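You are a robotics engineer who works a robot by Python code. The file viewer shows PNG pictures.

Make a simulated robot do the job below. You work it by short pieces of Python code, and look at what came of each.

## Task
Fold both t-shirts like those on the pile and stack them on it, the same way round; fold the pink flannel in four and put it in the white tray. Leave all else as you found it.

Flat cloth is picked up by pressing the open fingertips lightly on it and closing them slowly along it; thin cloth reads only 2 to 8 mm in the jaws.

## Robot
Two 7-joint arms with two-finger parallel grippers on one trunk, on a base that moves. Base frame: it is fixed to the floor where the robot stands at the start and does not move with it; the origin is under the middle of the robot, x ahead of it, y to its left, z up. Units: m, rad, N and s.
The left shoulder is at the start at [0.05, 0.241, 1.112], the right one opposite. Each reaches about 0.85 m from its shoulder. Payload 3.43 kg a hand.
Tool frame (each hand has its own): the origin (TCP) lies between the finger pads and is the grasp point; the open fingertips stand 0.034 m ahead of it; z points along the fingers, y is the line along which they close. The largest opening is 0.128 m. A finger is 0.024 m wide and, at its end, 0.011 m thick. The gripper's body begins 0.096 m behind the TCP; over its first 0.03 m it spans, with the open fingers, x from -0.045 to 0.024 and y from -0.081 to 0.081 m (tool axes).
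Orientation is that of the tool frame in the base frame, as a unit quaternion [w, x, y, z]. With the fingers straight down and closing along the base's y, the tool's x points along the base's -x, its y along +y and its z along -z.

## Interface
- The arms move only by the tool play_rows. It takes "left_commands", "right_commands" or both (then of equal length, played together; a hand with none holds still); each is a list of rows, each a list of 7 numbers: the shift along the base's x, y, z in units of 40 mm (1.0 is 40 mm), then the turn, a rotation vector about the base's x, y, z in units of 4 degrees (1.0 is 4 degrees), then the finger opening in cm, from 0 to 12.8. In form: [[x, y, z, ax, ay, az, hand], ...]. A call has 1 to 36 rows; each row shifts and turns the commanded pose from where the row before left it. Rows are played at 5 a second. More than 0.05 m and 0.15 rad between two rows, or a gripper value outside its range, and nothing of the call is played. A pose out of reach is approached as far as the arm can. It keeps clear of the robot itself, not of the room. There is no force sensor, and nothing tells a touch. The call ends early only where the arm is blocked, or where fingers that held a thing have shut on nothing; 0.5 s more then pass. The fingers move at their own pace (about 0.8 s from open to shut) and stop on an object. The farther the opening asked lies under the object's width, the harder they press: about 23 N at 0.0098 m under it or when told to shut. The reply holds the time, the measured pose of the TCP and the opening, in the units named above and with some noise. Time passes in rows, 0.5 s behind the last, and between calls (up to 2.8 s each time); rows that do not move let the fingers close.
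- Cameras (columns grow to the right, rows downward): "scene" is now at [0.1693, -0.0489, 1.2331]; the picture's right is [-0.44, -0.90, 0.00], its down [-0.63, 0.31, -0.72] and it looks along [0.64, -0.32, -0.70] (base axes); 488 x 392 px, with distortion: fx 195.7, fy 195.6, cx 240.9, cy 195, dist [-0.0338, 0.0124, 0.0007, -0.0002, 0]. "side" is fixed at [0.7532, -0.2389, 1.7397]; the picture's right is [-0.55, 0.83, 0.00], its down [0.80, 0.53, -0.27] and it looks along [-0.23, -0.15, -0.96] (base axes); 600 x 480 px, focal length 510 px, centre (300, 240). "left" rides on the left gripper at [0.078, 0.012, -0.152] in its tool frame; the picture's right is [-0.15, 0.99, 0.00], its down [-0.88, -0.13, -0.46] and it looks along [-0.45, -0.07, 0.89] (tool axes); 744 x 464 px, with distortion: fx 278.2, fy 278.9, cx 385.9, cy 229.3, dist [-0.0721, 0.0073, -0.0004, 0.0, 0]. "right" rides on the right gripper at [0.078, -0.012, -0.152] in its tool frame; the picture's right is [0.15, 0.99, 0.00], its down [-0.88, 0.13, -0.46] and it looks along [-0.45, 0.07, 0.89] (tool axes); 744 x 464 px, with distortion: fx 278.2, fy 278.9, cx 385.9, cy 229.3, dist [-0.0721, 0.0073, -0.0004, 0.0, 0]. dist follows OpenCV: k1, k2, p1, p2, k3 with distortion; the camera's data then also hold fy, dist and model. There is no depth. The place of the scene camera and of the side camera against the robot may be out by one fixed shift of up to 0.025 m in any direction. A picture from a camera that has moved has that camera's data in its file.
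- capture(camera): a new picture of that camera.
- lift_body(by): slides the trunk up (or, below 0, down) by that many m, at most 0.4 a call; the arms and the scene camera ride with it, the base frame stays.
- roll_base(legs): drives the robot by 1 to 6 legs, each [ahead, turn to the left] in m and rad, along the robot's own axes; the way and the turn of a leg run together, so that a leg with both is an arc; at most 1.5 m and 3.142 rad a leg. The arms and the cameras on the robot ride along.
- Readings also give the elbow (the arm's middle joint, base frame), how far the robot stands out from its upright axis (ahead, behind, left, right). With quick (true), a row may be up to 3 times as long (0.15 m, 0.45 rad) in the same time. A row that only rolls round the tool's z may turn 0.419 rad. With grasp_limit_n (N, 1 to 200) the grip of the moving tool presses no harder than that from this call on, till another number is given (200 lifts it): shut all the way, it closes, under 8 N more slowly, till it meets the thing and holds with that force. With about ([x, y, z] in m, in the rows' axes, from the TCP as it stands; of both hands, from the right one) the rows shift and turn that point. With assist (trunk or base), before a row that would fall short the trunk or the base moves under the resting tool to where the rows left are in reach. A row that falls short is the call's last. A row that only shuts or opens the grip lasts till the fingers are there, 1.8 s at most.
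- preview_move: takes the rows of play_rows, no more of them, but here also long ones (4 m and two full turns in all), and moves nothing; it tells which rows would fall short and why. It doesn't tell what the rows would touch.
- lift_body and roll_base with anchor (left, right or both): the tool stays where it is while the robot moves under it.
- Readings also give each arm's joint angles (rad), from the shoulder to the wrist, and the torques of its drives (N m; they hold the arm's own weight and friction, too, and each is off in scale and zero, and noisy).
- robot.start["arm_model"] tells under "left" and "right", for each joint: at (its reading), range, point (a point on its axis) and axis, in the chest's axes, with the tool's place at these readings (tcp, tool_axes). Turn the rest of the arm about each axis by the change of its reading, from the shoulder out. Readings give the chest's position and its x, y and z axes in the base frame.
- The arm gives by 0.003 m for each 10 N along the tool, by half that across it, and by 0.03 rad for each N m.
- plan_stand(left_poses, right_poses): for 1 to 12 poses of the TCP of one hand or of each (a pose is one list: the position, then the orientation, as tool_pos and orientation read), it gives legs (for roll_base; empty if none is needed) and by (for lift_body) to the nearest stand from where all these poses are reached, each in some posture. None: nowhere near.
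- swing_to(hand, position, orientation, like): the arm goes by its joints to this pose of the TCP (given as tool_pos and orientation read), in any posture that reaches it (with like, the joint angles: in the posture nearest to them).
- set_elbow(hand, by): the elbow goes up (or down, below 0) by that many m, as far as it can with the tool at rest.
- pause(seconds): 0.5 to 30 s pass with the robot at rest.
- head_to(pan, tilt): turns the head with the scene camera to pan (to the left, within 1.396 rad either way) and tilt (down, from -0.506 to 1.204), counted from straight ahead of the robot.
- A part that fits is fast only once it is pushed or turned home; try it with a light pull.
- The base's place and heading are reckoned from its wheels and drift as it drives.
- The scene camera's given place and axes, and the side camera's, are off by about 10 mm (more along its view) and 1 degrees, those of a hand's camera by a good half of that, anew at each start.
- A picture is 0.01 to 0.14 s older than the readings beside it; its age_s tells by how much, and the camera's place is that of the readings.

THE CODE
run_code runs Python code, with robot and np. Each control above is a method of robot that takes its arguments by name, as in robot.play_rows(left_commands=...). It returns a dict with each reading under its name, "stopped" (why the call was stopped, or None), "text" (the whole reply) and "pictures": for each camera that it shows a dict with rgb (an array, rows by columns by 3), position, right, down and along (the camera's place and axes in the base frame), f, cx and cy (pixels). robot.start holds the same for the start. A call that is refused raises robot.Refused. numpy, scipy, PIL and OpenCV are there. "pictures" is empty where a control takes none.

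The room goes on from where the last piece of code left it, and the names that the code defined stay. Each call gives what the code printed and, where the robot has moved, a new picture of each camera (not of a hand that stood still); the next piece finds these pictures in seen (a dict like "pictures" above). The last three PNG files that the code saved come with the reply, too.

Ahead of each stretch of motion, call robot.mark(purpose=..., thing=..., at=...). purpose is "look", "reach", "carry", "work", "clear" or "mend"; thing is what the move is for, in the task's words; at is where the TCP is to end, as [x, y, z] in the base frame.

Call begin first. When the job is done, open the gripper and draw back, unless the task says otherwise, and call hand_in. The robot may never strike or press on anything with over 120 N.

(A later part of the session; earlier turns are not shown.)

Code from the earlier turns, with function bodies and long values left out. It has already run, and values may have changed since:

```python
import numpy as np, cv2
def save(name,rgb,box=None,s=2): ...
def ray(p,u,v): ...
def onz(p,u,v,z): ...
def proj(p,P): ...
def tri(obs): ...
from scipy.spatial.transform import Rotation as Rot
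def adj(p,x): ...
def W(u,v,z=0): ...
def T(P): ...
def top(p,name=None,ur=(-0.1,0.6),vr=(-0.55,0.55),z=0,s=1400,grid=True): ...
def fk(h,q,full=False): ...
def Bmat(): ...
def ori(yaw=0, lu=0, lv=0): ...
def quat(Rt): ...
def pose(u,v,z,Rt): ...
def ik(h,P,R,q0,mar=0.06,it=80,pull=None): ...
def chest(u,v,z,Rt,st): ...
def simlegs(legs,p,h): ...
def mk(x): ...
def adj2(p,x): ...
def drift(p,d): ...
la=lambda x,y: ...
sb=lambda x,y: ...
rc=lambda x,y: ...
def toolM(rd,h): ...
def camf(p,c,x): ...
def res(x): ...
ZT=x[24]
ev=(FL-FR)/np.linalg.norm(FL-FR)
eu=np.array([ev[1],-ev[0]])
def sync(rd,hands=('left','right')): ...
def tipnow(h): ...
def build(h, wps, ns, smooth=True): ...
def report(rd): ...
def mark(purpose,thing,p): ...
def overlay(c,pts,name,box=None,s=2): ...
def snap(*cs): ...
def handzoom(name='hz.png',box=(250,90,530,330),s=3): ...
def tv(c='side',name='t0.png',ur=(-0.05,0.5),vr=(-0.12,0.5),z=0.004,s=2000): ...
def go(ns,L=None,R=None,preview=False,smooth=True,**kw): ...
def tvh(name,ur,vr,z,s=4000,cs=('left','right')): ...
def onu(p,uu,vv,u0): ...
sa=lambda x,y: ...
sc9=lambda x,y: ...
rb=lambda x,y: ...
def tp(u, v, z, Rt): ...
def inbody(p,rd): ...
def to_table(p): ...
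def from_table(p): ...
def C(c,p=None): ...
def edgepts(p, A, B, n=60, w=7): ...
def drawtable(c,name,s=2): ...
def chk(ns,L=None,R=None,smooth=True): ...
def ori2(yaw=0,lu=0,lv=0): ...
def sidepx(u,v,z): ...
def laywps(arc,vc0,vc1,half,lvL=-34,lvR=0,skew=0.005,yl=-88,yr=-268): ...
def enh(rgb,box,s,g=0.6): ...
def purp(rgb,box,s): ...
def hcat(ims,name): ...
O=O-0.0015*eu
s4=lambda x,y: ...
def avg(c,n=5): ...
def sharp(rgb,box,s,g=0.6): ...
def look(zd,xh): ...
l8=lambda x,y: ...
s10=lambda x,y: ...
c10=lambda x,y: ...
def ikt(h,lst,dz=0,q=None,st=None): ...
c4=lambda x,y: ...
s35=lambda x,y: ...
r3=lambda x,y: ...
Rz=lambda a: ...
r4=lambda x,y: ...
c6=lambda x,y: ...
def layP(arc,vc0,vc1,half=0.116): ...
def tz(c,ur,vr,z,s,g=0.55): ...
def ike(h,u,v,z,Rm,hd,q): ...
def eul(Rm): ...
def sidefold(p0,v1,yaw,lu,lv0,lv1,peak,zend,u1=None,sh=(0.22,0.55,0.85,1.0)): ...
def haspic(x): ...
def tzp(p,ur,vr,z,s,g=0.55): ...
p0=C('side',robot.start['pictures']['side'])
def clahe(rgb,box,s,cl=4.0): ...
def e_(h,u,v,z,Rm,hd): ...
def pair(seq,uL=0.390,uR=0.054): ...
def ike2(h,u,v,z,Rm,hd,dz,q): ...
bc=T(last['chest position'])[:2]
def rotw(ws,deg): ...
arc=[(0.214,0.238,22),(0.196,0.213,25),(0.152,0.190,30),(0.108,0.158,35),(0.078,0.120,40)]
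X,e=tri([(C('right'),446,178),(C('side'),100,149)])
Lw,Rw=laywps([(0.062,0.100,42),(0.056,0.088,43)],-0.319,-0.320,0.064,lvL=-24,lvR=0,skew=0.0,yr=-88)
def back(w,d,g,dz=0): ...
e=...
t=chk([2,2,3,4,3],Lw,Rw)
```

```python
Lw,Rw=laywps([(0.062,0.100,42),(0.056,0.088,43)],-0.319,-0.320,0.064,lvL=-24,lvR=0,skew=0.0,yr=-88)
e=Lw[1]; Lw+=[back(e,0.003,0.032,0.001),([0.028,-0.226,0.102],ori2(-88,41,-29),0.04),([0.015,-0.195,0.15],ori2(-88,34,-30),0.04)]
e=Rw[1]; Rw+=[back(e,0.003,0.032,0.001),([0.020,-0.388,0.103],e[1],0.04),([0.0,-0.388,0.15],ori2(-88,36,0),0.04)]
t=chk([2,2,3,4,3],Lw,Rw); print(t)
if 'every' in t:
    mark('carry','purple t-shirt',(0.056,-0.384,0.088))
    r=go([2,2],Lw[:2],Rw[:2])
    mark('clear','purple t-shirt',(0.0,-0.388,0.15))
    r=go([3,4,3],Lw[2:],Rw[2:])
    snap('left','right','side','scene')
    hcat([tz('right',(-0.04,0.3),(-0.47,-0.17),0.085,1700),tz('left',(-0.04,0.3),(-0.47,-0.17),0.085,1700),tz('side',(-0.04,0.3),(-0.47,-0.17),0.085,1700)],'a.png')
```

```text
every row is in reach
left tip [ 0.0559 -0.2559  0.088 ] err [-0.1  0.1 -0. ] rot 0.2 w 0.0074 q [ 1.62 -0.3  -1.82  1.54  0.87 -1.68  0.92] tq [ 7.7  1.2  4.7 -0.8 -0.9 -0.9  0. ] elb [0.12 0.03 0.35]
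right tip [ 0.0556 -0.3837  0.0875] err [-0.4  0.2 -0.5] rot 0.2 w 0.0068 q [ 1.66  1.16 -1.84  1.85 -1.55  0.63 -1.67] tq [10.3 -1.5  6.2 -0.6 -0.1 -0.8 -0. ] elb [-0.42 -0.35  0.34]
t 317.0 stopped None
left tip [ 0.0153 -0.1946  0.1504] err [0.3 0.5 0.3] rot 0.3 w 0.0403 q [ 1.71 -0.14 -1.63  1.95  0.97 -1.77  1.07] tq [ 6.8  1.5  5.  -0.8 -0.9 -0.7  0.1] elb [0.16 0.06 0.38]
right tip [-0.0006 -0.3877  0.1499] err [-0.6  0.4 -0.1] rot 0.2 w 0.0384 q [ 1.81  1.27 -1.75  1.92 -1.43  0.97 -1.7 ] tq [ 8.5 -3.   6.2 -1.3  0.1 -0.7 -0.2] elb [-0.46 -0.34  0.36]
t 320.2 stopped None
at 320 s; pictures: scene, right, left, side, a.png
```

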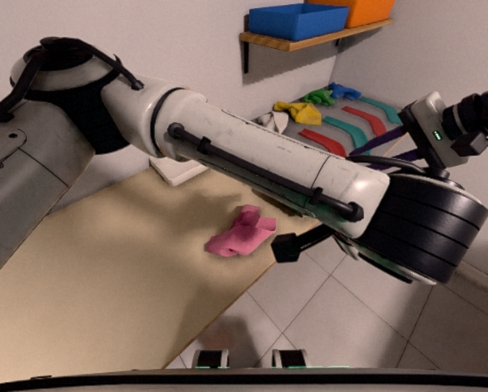

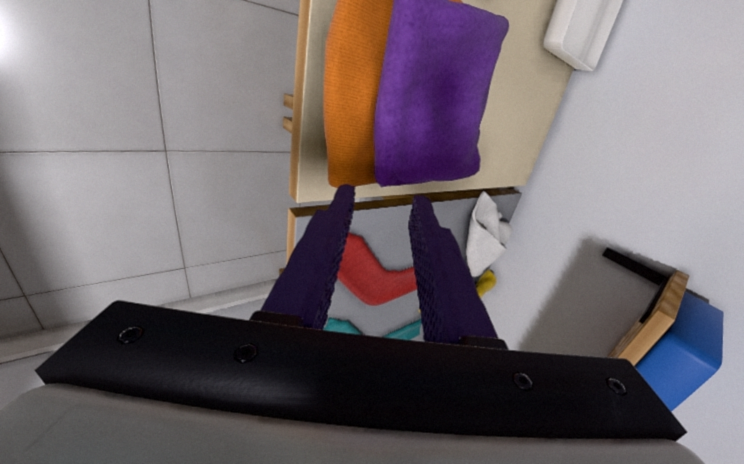

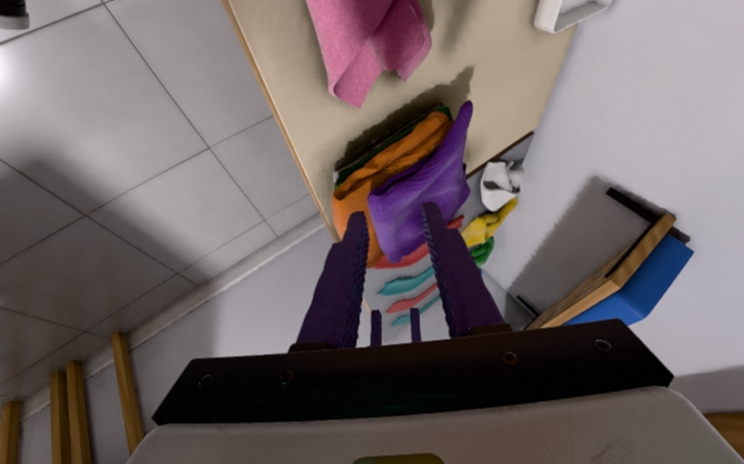

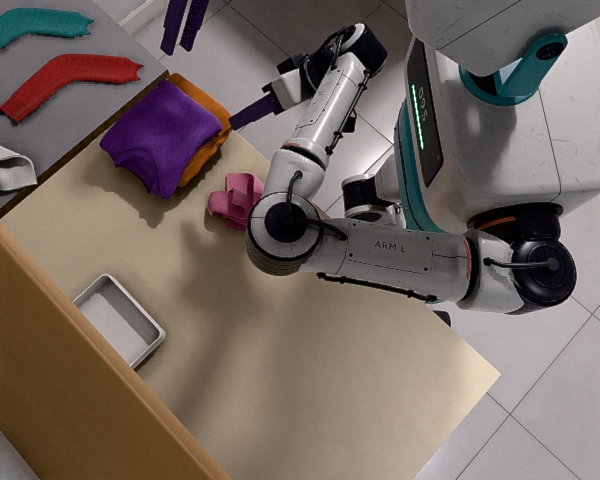

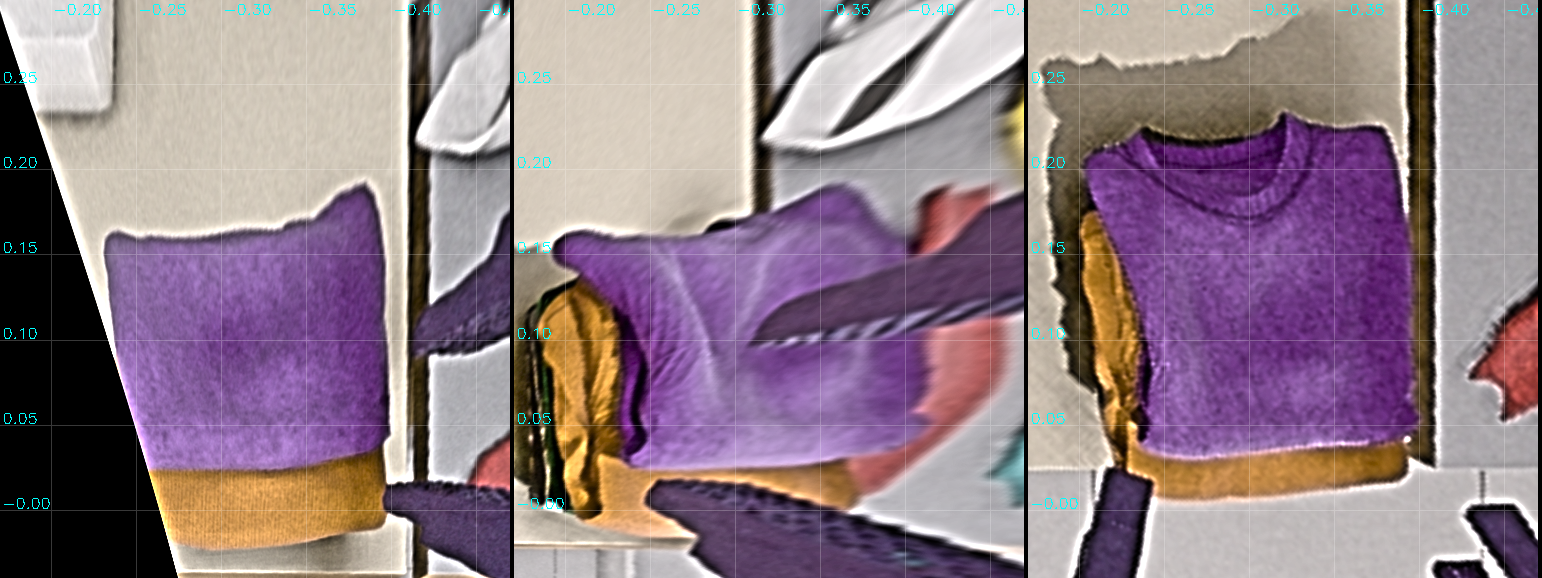

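```python
Lw=[([0.08,-0.08,0.16],ori2(-88,18,-20),0.036),([0.115,0.01,0.13],ori2(-88,4,-10),0.034)]
Rw=[([0.03,-0.29,0.165],ori2(-88,20,3),0.036),([0.085,-0.17,0.13],ori2(-88,4,6),0.034)]
t=chk([5,6],Lw,Rw); print(t)
if 'every' in t:
    mark('reach','pink flannel',(0.085,-0.17,0.03))
    r=go([5,6],Lw,Rw)
    for c in ['scene','side','left','right']: avg(c,5)
    hcat([tz('right',(0.0,0.2),(-0.22,0.03),0.02,3000),tz('left',(0.0,0.2),(-0.22,0.03),0.02,3000)],'a.png')
    hcat([tzp(p0,(0.0,0.2),(-0.22,0.03),0.02,3000),tz('scene',(0.0,0.2),(-0.22,0.03),0.02,3000)],'b.png')
```

```text
every row is in reach
left tip [0.1149 0.0097 0.13  ] err [-0.  -0.2  0. ] rot 0.2 w 0.0344 q [ 1.6   0.72 -1.37  2.31  1.57 -1.64  0.76] tq [ 6.8  0.1  4.6 -0.4 -0.3 -0.2  0.1] elb [0.29 0.29 0.35]
right tip [ 0.0846 -0.1698  0.1303] err [-0.4  0.1  0.3] rot 0.2 w 0.0353 q [ 1.88  0.42 -1.78  1.67 -1.23  1.36 -1.14] tq [12.3  0.1  5.7 -1.6 -0.1 -0.2 -0.1] elb [-0.21 -0.32  0.42]
t 322.9 stopped None
at 323 s; pictures: scene, right, left, side, a.png, b.png
```

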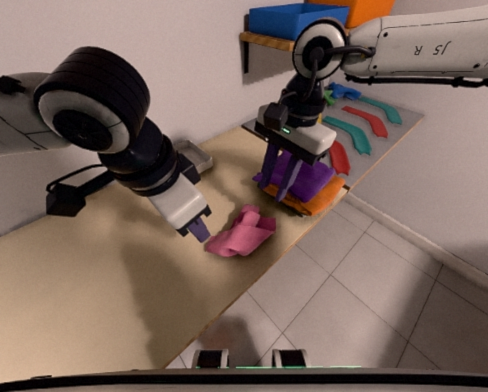

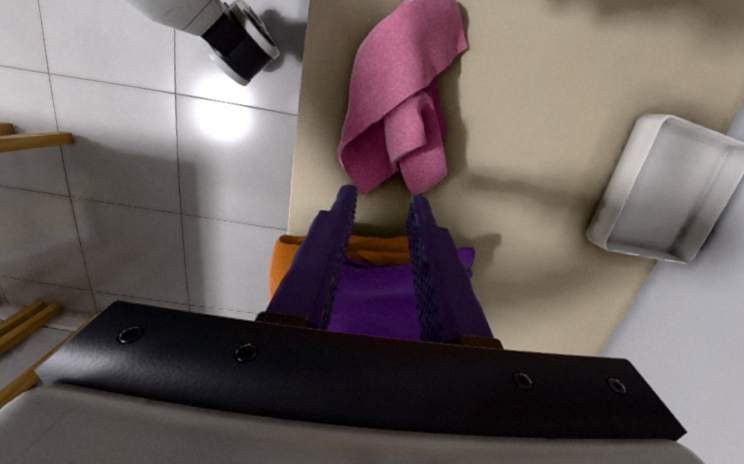

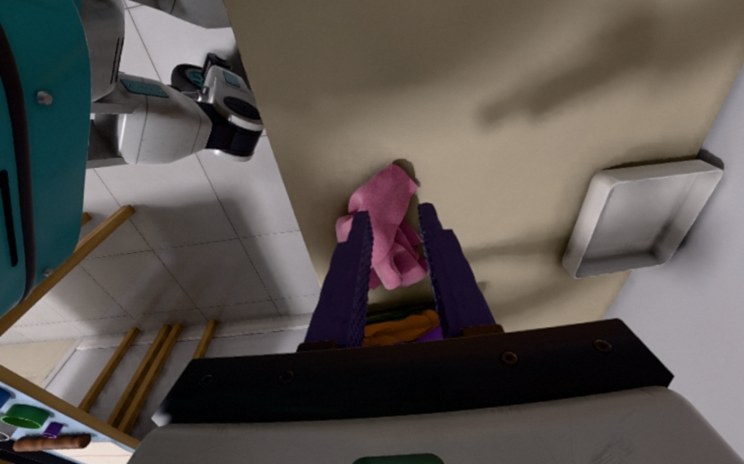

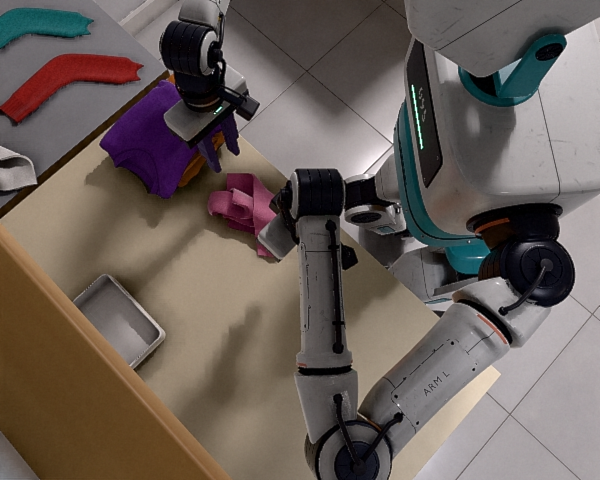

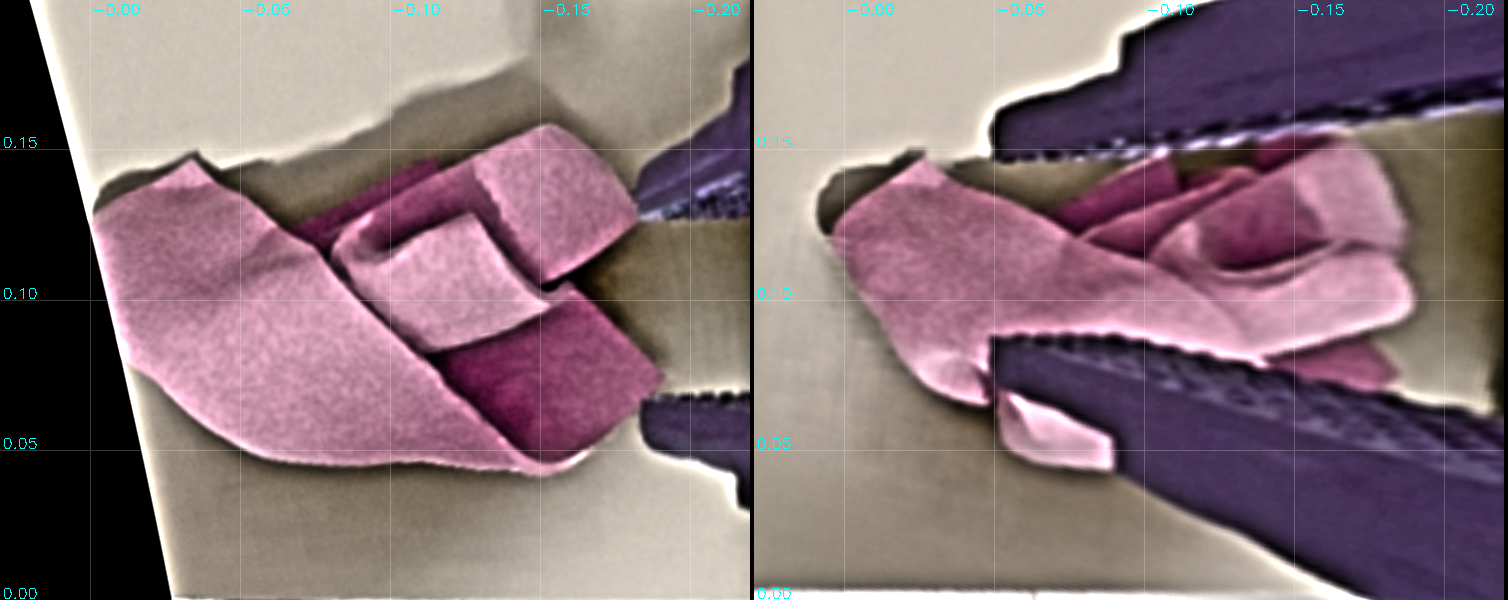

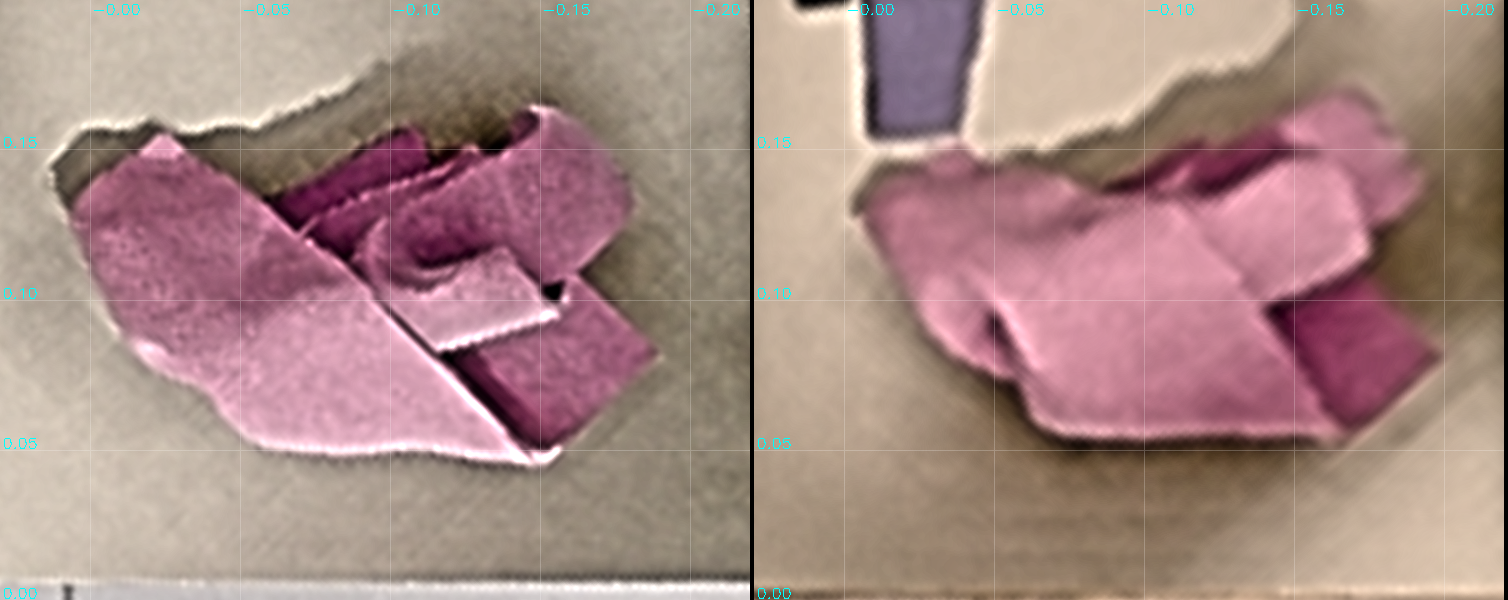

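```python
def frompl(c,u,v,z,p=None):
    p=p or C(c); uv=proj(p,np.array([W(u,v,z)]))[0]; return (p,uv[0],uv[1])
for nm,obs in (('P',[frompl('right',0.1475,-0.0335,0.02),frompl('left',0.1485,-0.0265,0.02),frompl('side',0.155,-0.0245,0.02,p0)]),
               ('Q',[frompl('right',0.0745,-0.1915,0.02),frompl('left',0.075,-0.185,0.02),frompl('side',0.0815,-0.1895,0.02,p0)])):
    X,e=tri(obs); print(nm,T(X).round(4),e)
    X,e=tri(obs[:2]); print(nm,T(X).round(4),e)
hcat([sharp(seen['right']['rgb'],(325,0,485,205),4.5),sharp(seen['left']['rgb'],(330,150,445,295),6)],'a.png')
hcat([sharp(seen['scene']['rgb'],(195,195,290,265),8),sharp(robot.start['pictures']['side']['rgb'],(200,165,300,265),7)],'b.png')
```

```text
P [ 0.1515 -0.03    0.0084] [0.0006, 0.0029, 0.0033]
P [ 0.1499 -0.0312  0.0116] [0.0001, 0.0001]
Q [ 0.0761 -0.1942  0.0104] [0.0011, 0.0024, 0.0034]
Q [ 0.0745 -0.1933  0.0127] [0.0004, 0.0004]
at 323 s; pictures: a.png, b.png
```

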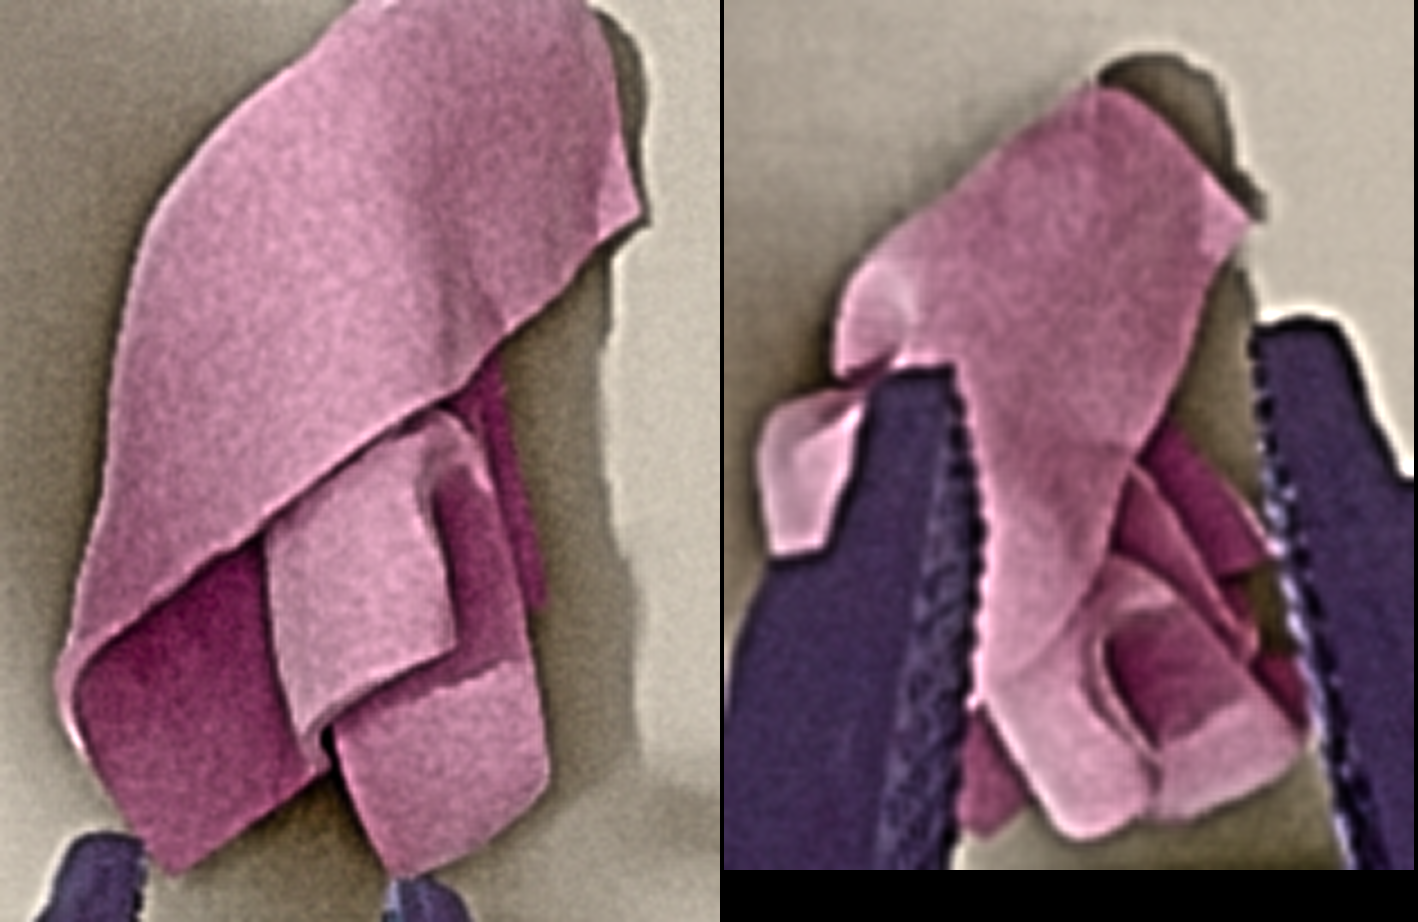

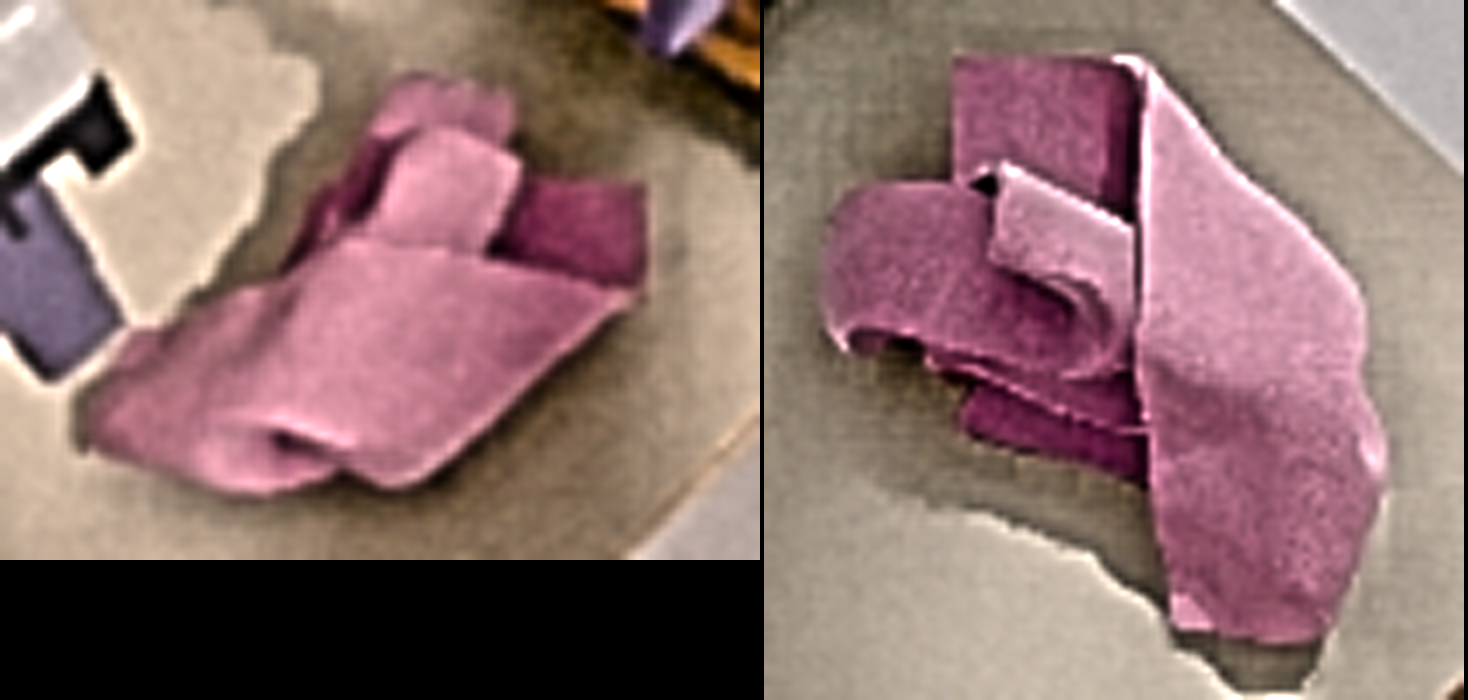

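```python
RL=ori2(-115,-2.7,1.3); RR=ori2(-25,1.3,2.7)
Lw=[([0.135,-0.015,0.10],ori2(-104,0,-4),0.034),([0.140,-0.0315,0.055],RL,0.034)]
Rw=[([0.078,-0.178,0.11],ori2(-52,2,3),0.03),([0.0747,-0.1816,0.055],RR,0.028)]
t=chk([5,5],Lw,Rw); print(t)
if 'every' in t:
    mark('reach','pink flannel',(0.0747,-0.1816,0.002))
    r=go([5,5],Lw,Rw)
    for c in ['left','right']: avg(c,4)
    hcat([tz('left',(0.07,0.2),(-0.09,0.04),0.005,5000),tz('right',(0.01,0.14),(-0.25,-0.12),0.004,5000)],'a.png')
```

```text
every row is in reach
left tip [ 0.1395 -0.0317  0.0556] err [-0.5 -0.2  0.5] rot 0.4 w 0.0344 q [ 1.48  0.56 -1.5   1.9   1.56 -1.61  0.06] tq [ 8.8  1.5  5.1  0.8 -0.1 -0.2  0.1] elb [0.28 0.23 0.31]
right tip [ 0.0742 -0.1809  0.0547] err [-0.6  0.7 -0.4] rot 0.4 w 0.0295 q [ 1.72  0.41 -1.8   1.69 -1.42  1.35 -2.19] tq [12.9 -0.3  5.7 -1.2 -0.1 -0.1 -0.1] elb [-0.2  -0.32  0.38]
t 325.4 stopped None
at 325 s; pictures: scene, right, left, side, a.png
```

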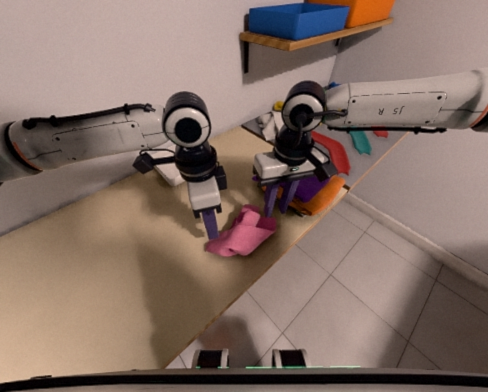

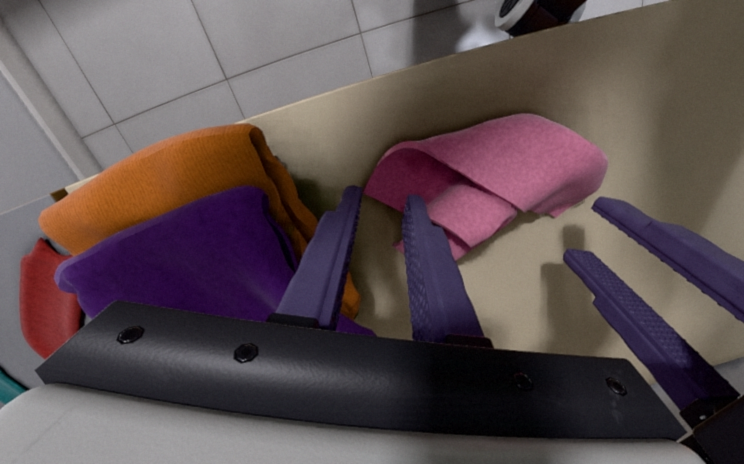

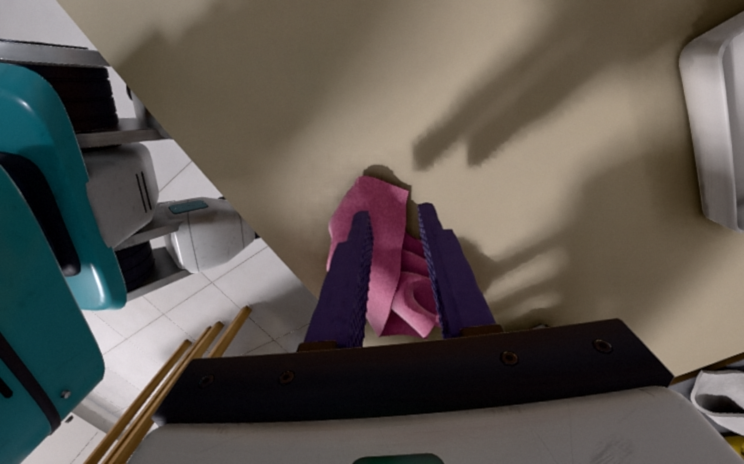

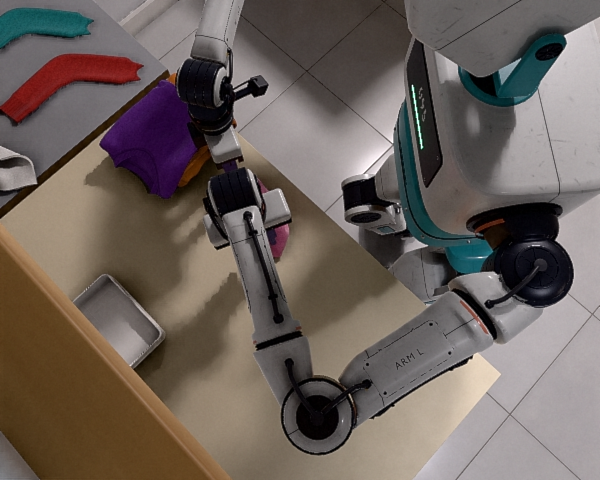

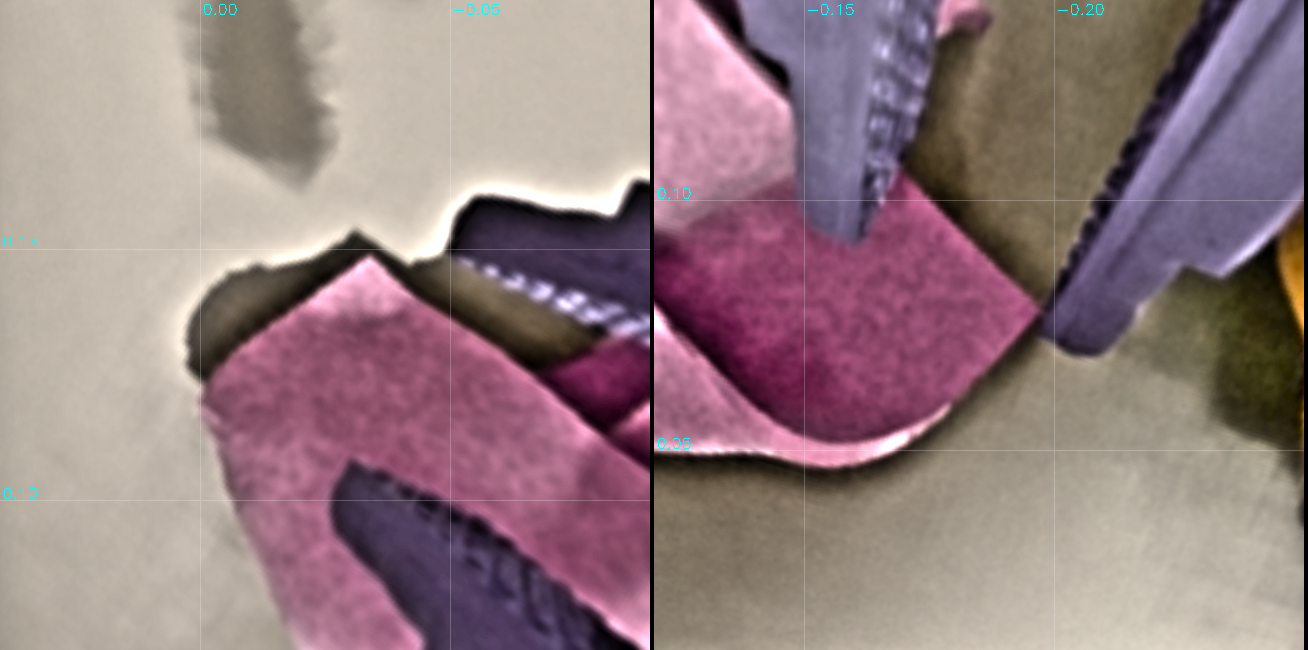

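```python
Lw=[([0.1379,-0.0354,0.014],RL,0.031),([0.1379,-0.0354,0.002],None,0.031),([0.1257,-0.0297,0.0018],None,0.004),(None,None,0.0)]
Rw=[([0.0777,-0.1836,0.014],RR,0.029),([0.0777,-0.1836,0.002],None,0.029),([0.0828,-0.1727,0.0018],None,0.004),(None,None,0.0)]
r=go([4,3,8,2],Lw,Rw,smooth=False)
avg('left',3);avg('right',3)
hcat([sharp(seen['left']['rgb'],(320,150,470,270),5),sharp(seen['right']['rgb'],(310,130,460,250),5)],'a.png')
```

```text
left tip [ 0.1266 -0.0317  0.0099] err [ 0.9 -1.8  8.1] rot 0.3 w 0.0047 q [ 1.4   0.54 -1.55  1.91  1.46 -1.55  0.09] tq [ 4.6 -0.2 -0.1  0.8  0.5  0.4  0.1] elb [0.27 0.23 0.29]
right tip [ 0.0823 -0.1734  0.0063] err [-0.4 -0.7  4.5] rot 0.1 w 0.0028 q [ 1.64  0.36 -1.85  1.64 -1.48  1.27 -2.18] tq [10.1 -1.1  4.1 -1.  -0.1 -0.5 -0.1] elb [-0.18 -0.32  0.35]
t 329.3 stopped None
at 329 s; pictures: scene, right, left, side, a.png
```

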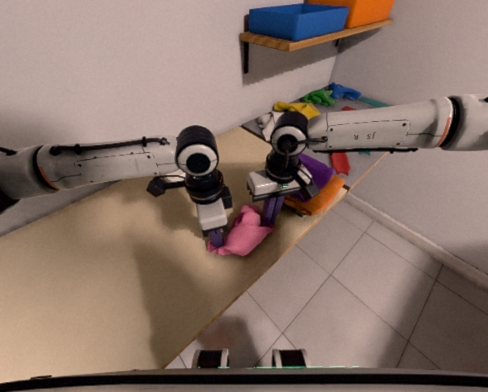

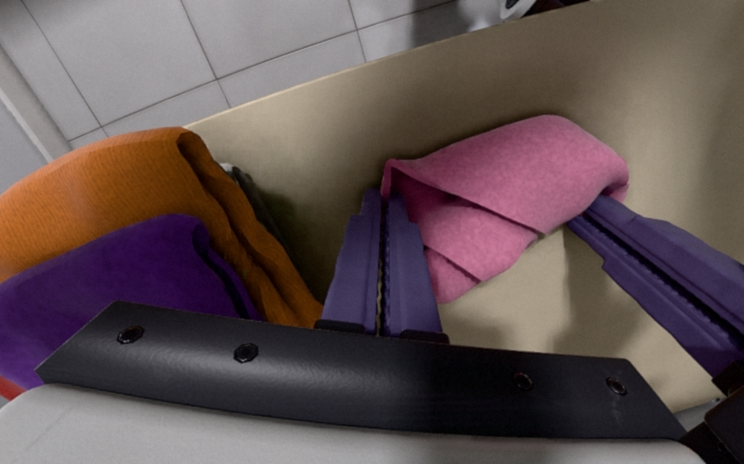

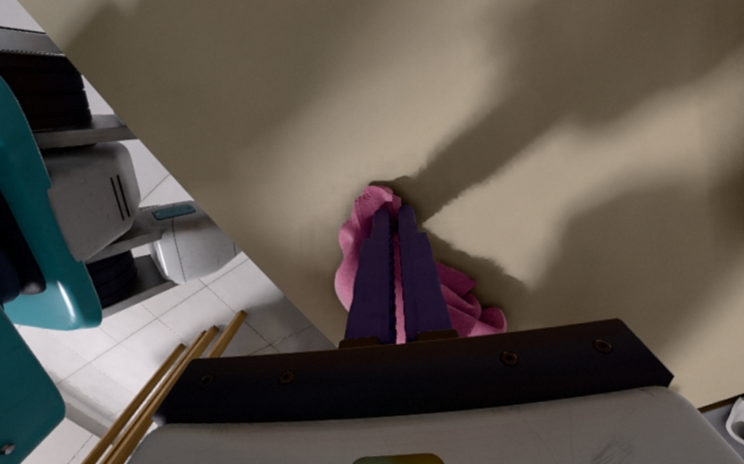

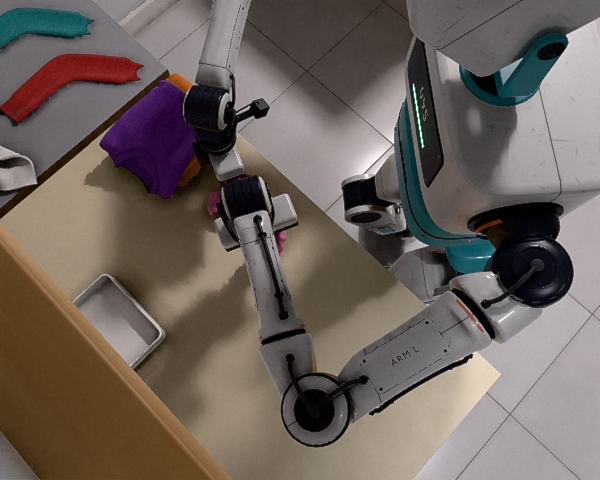

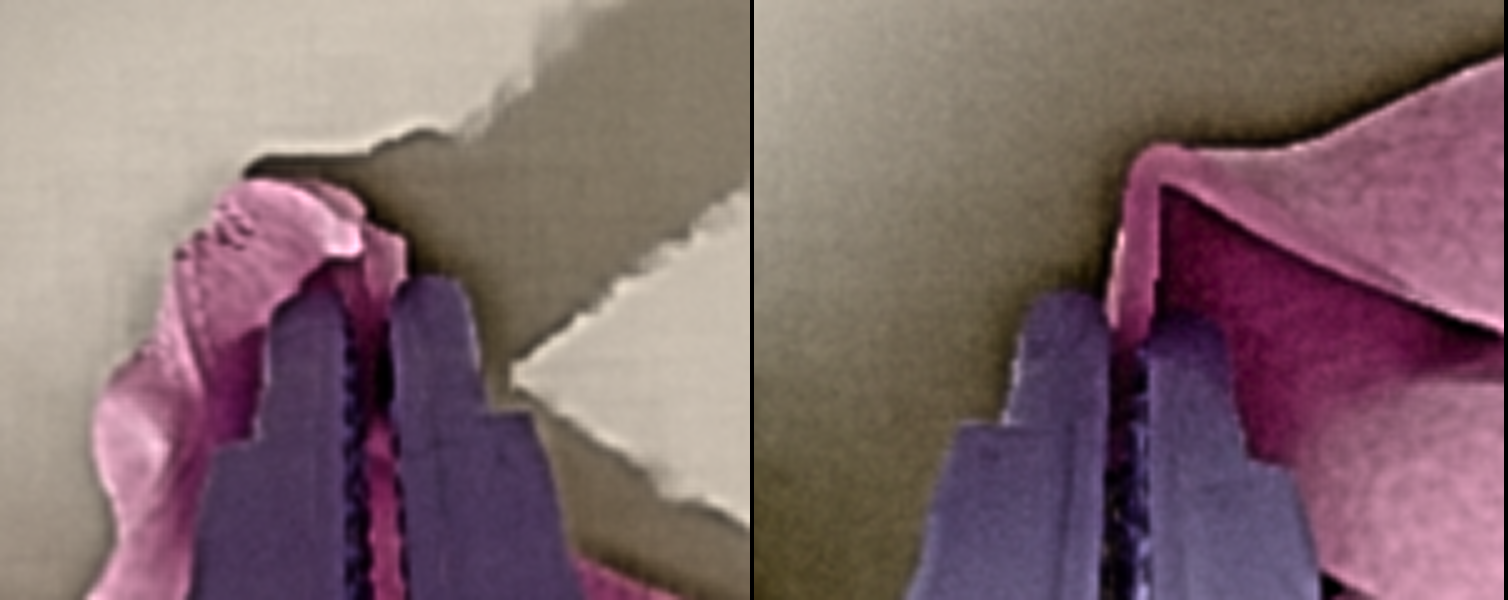

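```python
def bpos(ahead,left,hd):
    c,s=np.cos(np.radians(hd)),np.sin(np.radians(hd)); return [bc[0]+ahead*c-left*s,bc[1]+ahead*s+left*c]
Rzd=lambda d: Rot.from_euler('z',d,degrees=True).as_matrix()
HD=-41.8
Lw=[([0.135,-0.015,0.07],ori2(-120,0,-3)),(bpos(0.415,0.115,HD)+[0.19],Rzd(HD)@ori2(-86,4,-8)),(bpos(0.41,0.105,HD)+[0.30],Rzd(HD)@ori2(-90,8,-14))]
Rw=[([0.075,-0.160,0.07],ori2(-50,0,3)),(bpos(0.425,-0.06,HD)+[0.19],Rzd(HD)@ori2(-48,4,8)),(bpos(0.41,-0.085,HD)+[0.30],Rzd(HD)@ori2(-90,8,14))]
t=chk([5,7,7],Lw,Rw); print(t)
if 'every' in t:
    mark('carry','pink flannel',bpos(0.41,-0.085,HD)+[0.30])
    r=go([5,7,7],Lw,Rw)
```

```text
every row is in reach
left tip [ 0.1535 -0.0352  0.3004] err [ 0.2 -0.   0.4] rot 0.2 w 0.0043 q [ 1.84  0.66 -1.14  1.84  1.9  -1.8  -0.28] tq [ 7.3  0.4  4.3 -1.9 -0.1  0.3 -0.1] elb [0.28 0.28 0.41]
right tip [ 0.0268 -0.1768  0.3008] err [0.2 0.1 0.8] rot 0.2 w 0.0028 q [ 2.25  0.67 -1.66  1.83 -1.    1.48 -0.4 ] tq [ 9.7 -1.1  4.8 -3.9 -0.  -0.2 -0.1] elb [-0.31 -0.32  0.49]
t 333.6 stopped None
at 334 s; pictures: scene, right, left, side
```

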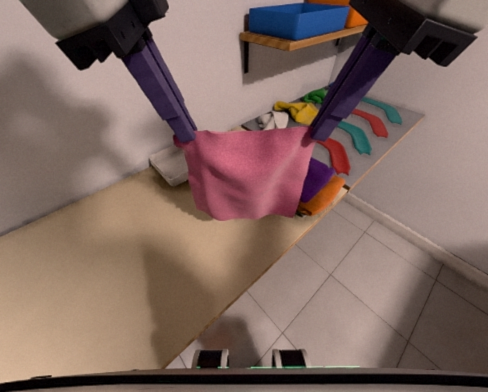

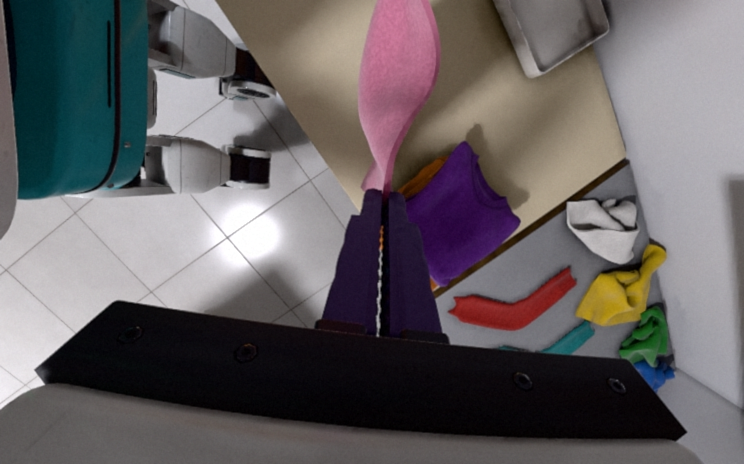

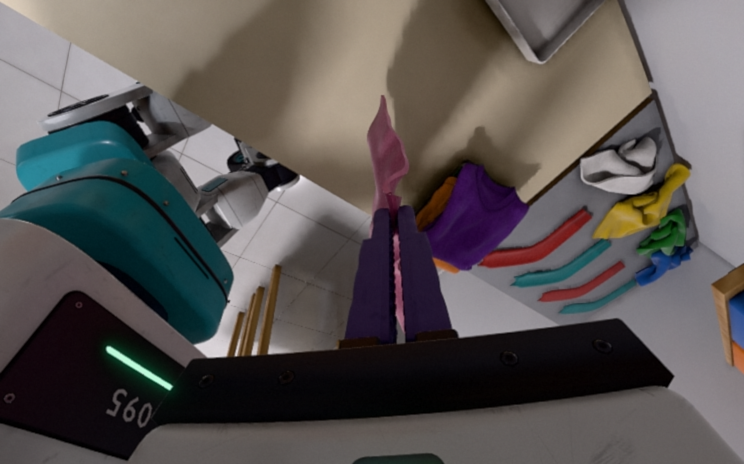

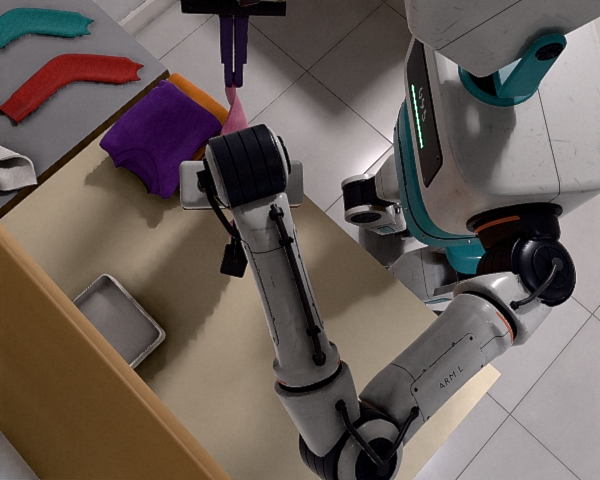

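```python
avg('scene',8);avg('left',4);avg('right',4)
def vplane(p,A,B,sr=(-0.18,0.18),zr=(0.0,0.36),s=2400):
    M=(A+B)/2; d=(B-A); d[2]=0; d/=np.linalg.norm(d)
    ss=np.arange(sr[0],sr[1],1/s); zs=np.arange(zr[1],zr[0],-1/s); S_,Z_=np.meshgrid(ss,zs)
    U=M[0]+S_.ravel()*d[0]; V=M[1]+S_.ravel()*d[1]
    X=np.c_[O[0]+U*eu[0]+V*ev[0],O[1]+U*eu[1]+V*ev[1],ZT+Z_.ravel()]
    uv=proj(p,X).astype(np.float32).reshape(*S_.shape,2)
    im=cv2.remap(np.asarray(p['rgb']).astype(np.uint8),uv[...,0],uv[...,1],cv2.INTER_CUBIC)
    for a in np.arange(-0.15,0.151,0.05):
        x=int((a-sr[0])*s); cv2.line(im,(x,0),(x,im.shape[0]),(255,255,255),1); cv2.putText(im,'%.2f'%a,(x+2,14),0,0.5,(0,255,255),1)
    for z in np.arange(0,0.36,0.05):
        y=int((zr[1]-z)*s); cv2.line(im,(0,y),(im.shape[1],y),(255,255,255),1); cv2.putText(im,'%.2f'%z,(2,y-2),0,0.5,(0,255,255),1)
    return im
hcat([vplane(C('scene'),tipnow('left')[0],tipnow('right')[0]),sharp(seen['scene']['rgb'],(160,110,340,230),4.5)],'a.png')
hcat([sharp(seen['left']['rgb'],(340,80,440,260),5),sharp(seen['right']['rgb'],(330,0,460,240),3.7)],'b.png')
```

```text
at 336 s; pictures: a.png, b.png
```

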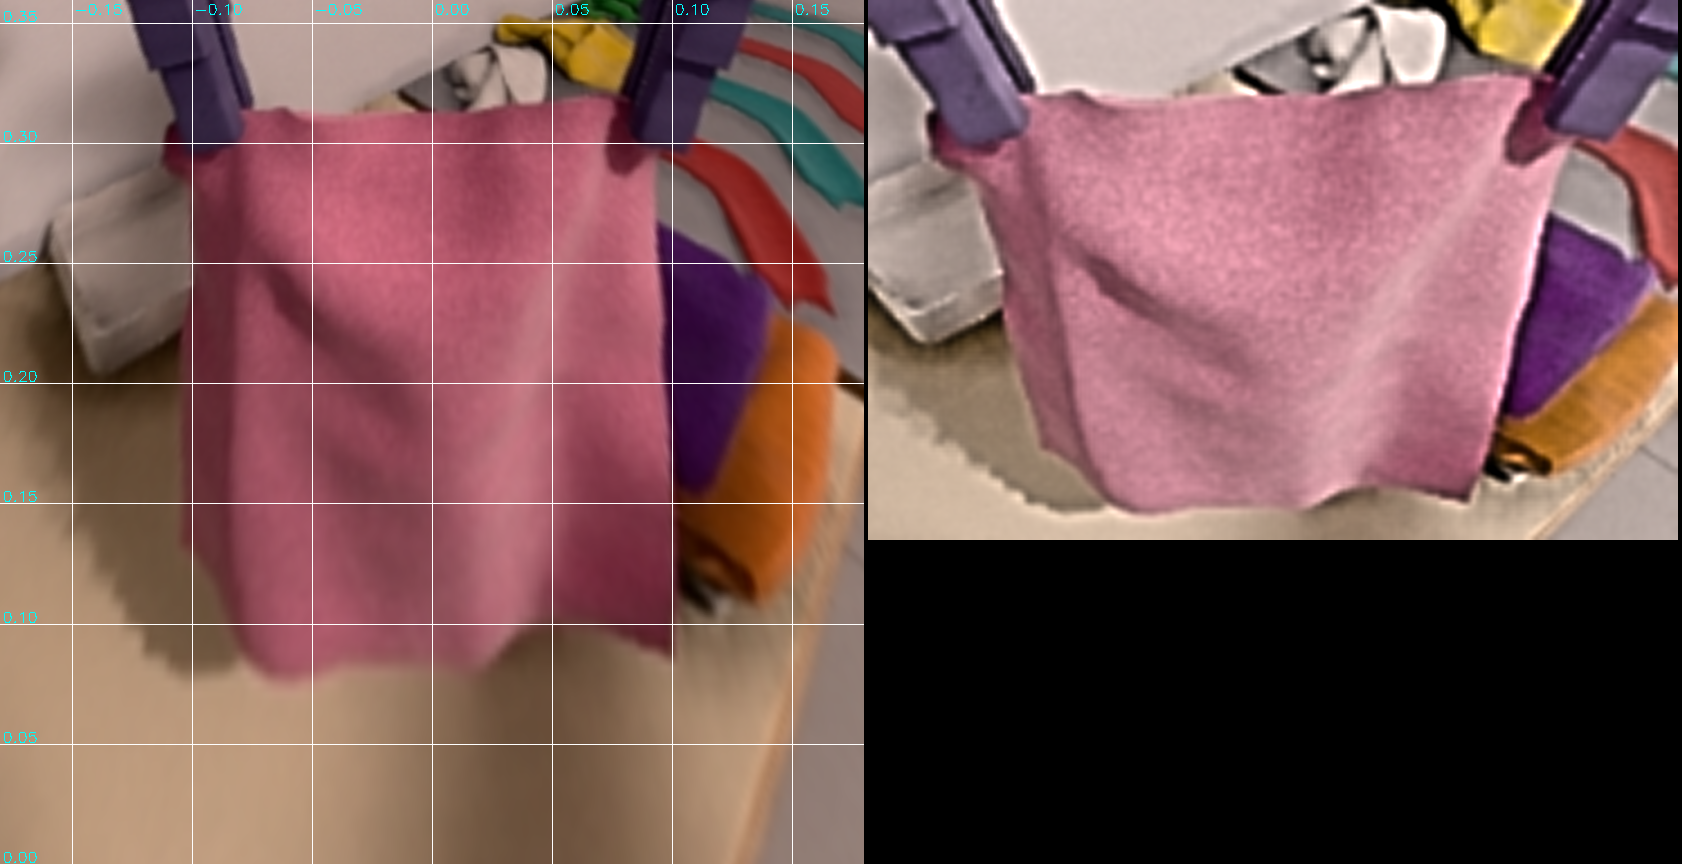

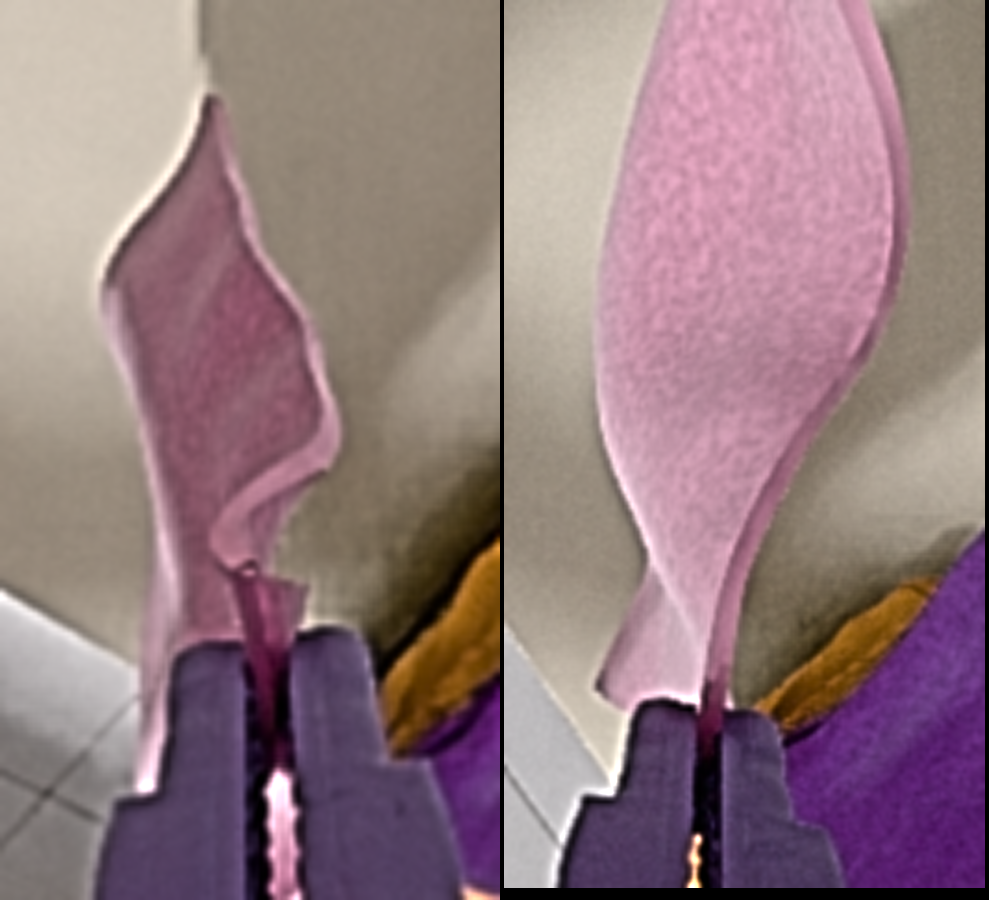

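```python
mark('carry','pink flannel',(0.19,-0.02,0.25))
r=robot.roll_base(legs=[[0,0.731]]); last=r; sync(r); print(r['stopped'],r['robot x, y, heading'])
print(tipnow('left')[0],tipnow('right')[0],eul(tipnow('left')[1]),eul(tipnow('right')[1]),r['left_width'],r['right_width'])
def fpair(seq,vc,half=0.102,lvL=-14,lvR=14,du=0.0):
    return ([([u+du/2,vc+half,z],ori2(-90,lu,lvL)) for u,z,lu in seq],[([u-du/2,vc-half,z],ori2(-90,lu,lvR)) for u,z,lu in seq])
seq=[(0.175,0.245,8),(0.205,0.205,6),(0.265,0.155,5),(0.315,0.108,10),(0.285,0.085,25),(0.24,0.05,40),(0.218,0.018,48)]
for vc in (0.05,0.08,0.11):
    Lw,Rw=fpair(seq,vc); print(vc,chk([5,2,3,3,3,3,3],Lw,Rw))
```

```text
None [0.2778, -0.1778, -0.182]
[0.18699175 0.26890217 0.30080849] [0.18904905 0.07907675 0.3001351 ] (np.float64(-89.1), np.float64(8.2), np.float64(-13.7)) (np.float64(-89.2), np.float64(8.0), np.float64(14.0)) 0.0043 0.0028
0.05 every row is in reach
0.08 every row is in reach
0.11 right hand would fall short: row 21, 22 (row 21: joint 5 at its end (1 is at the shoulder); short by 0.005 m and 0.017 rad; another posture of the arm reaches the last pose; with assist the robot looks for a place from which the rows are in reach)
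at 340 s; pictures: scene, right, left, side
```

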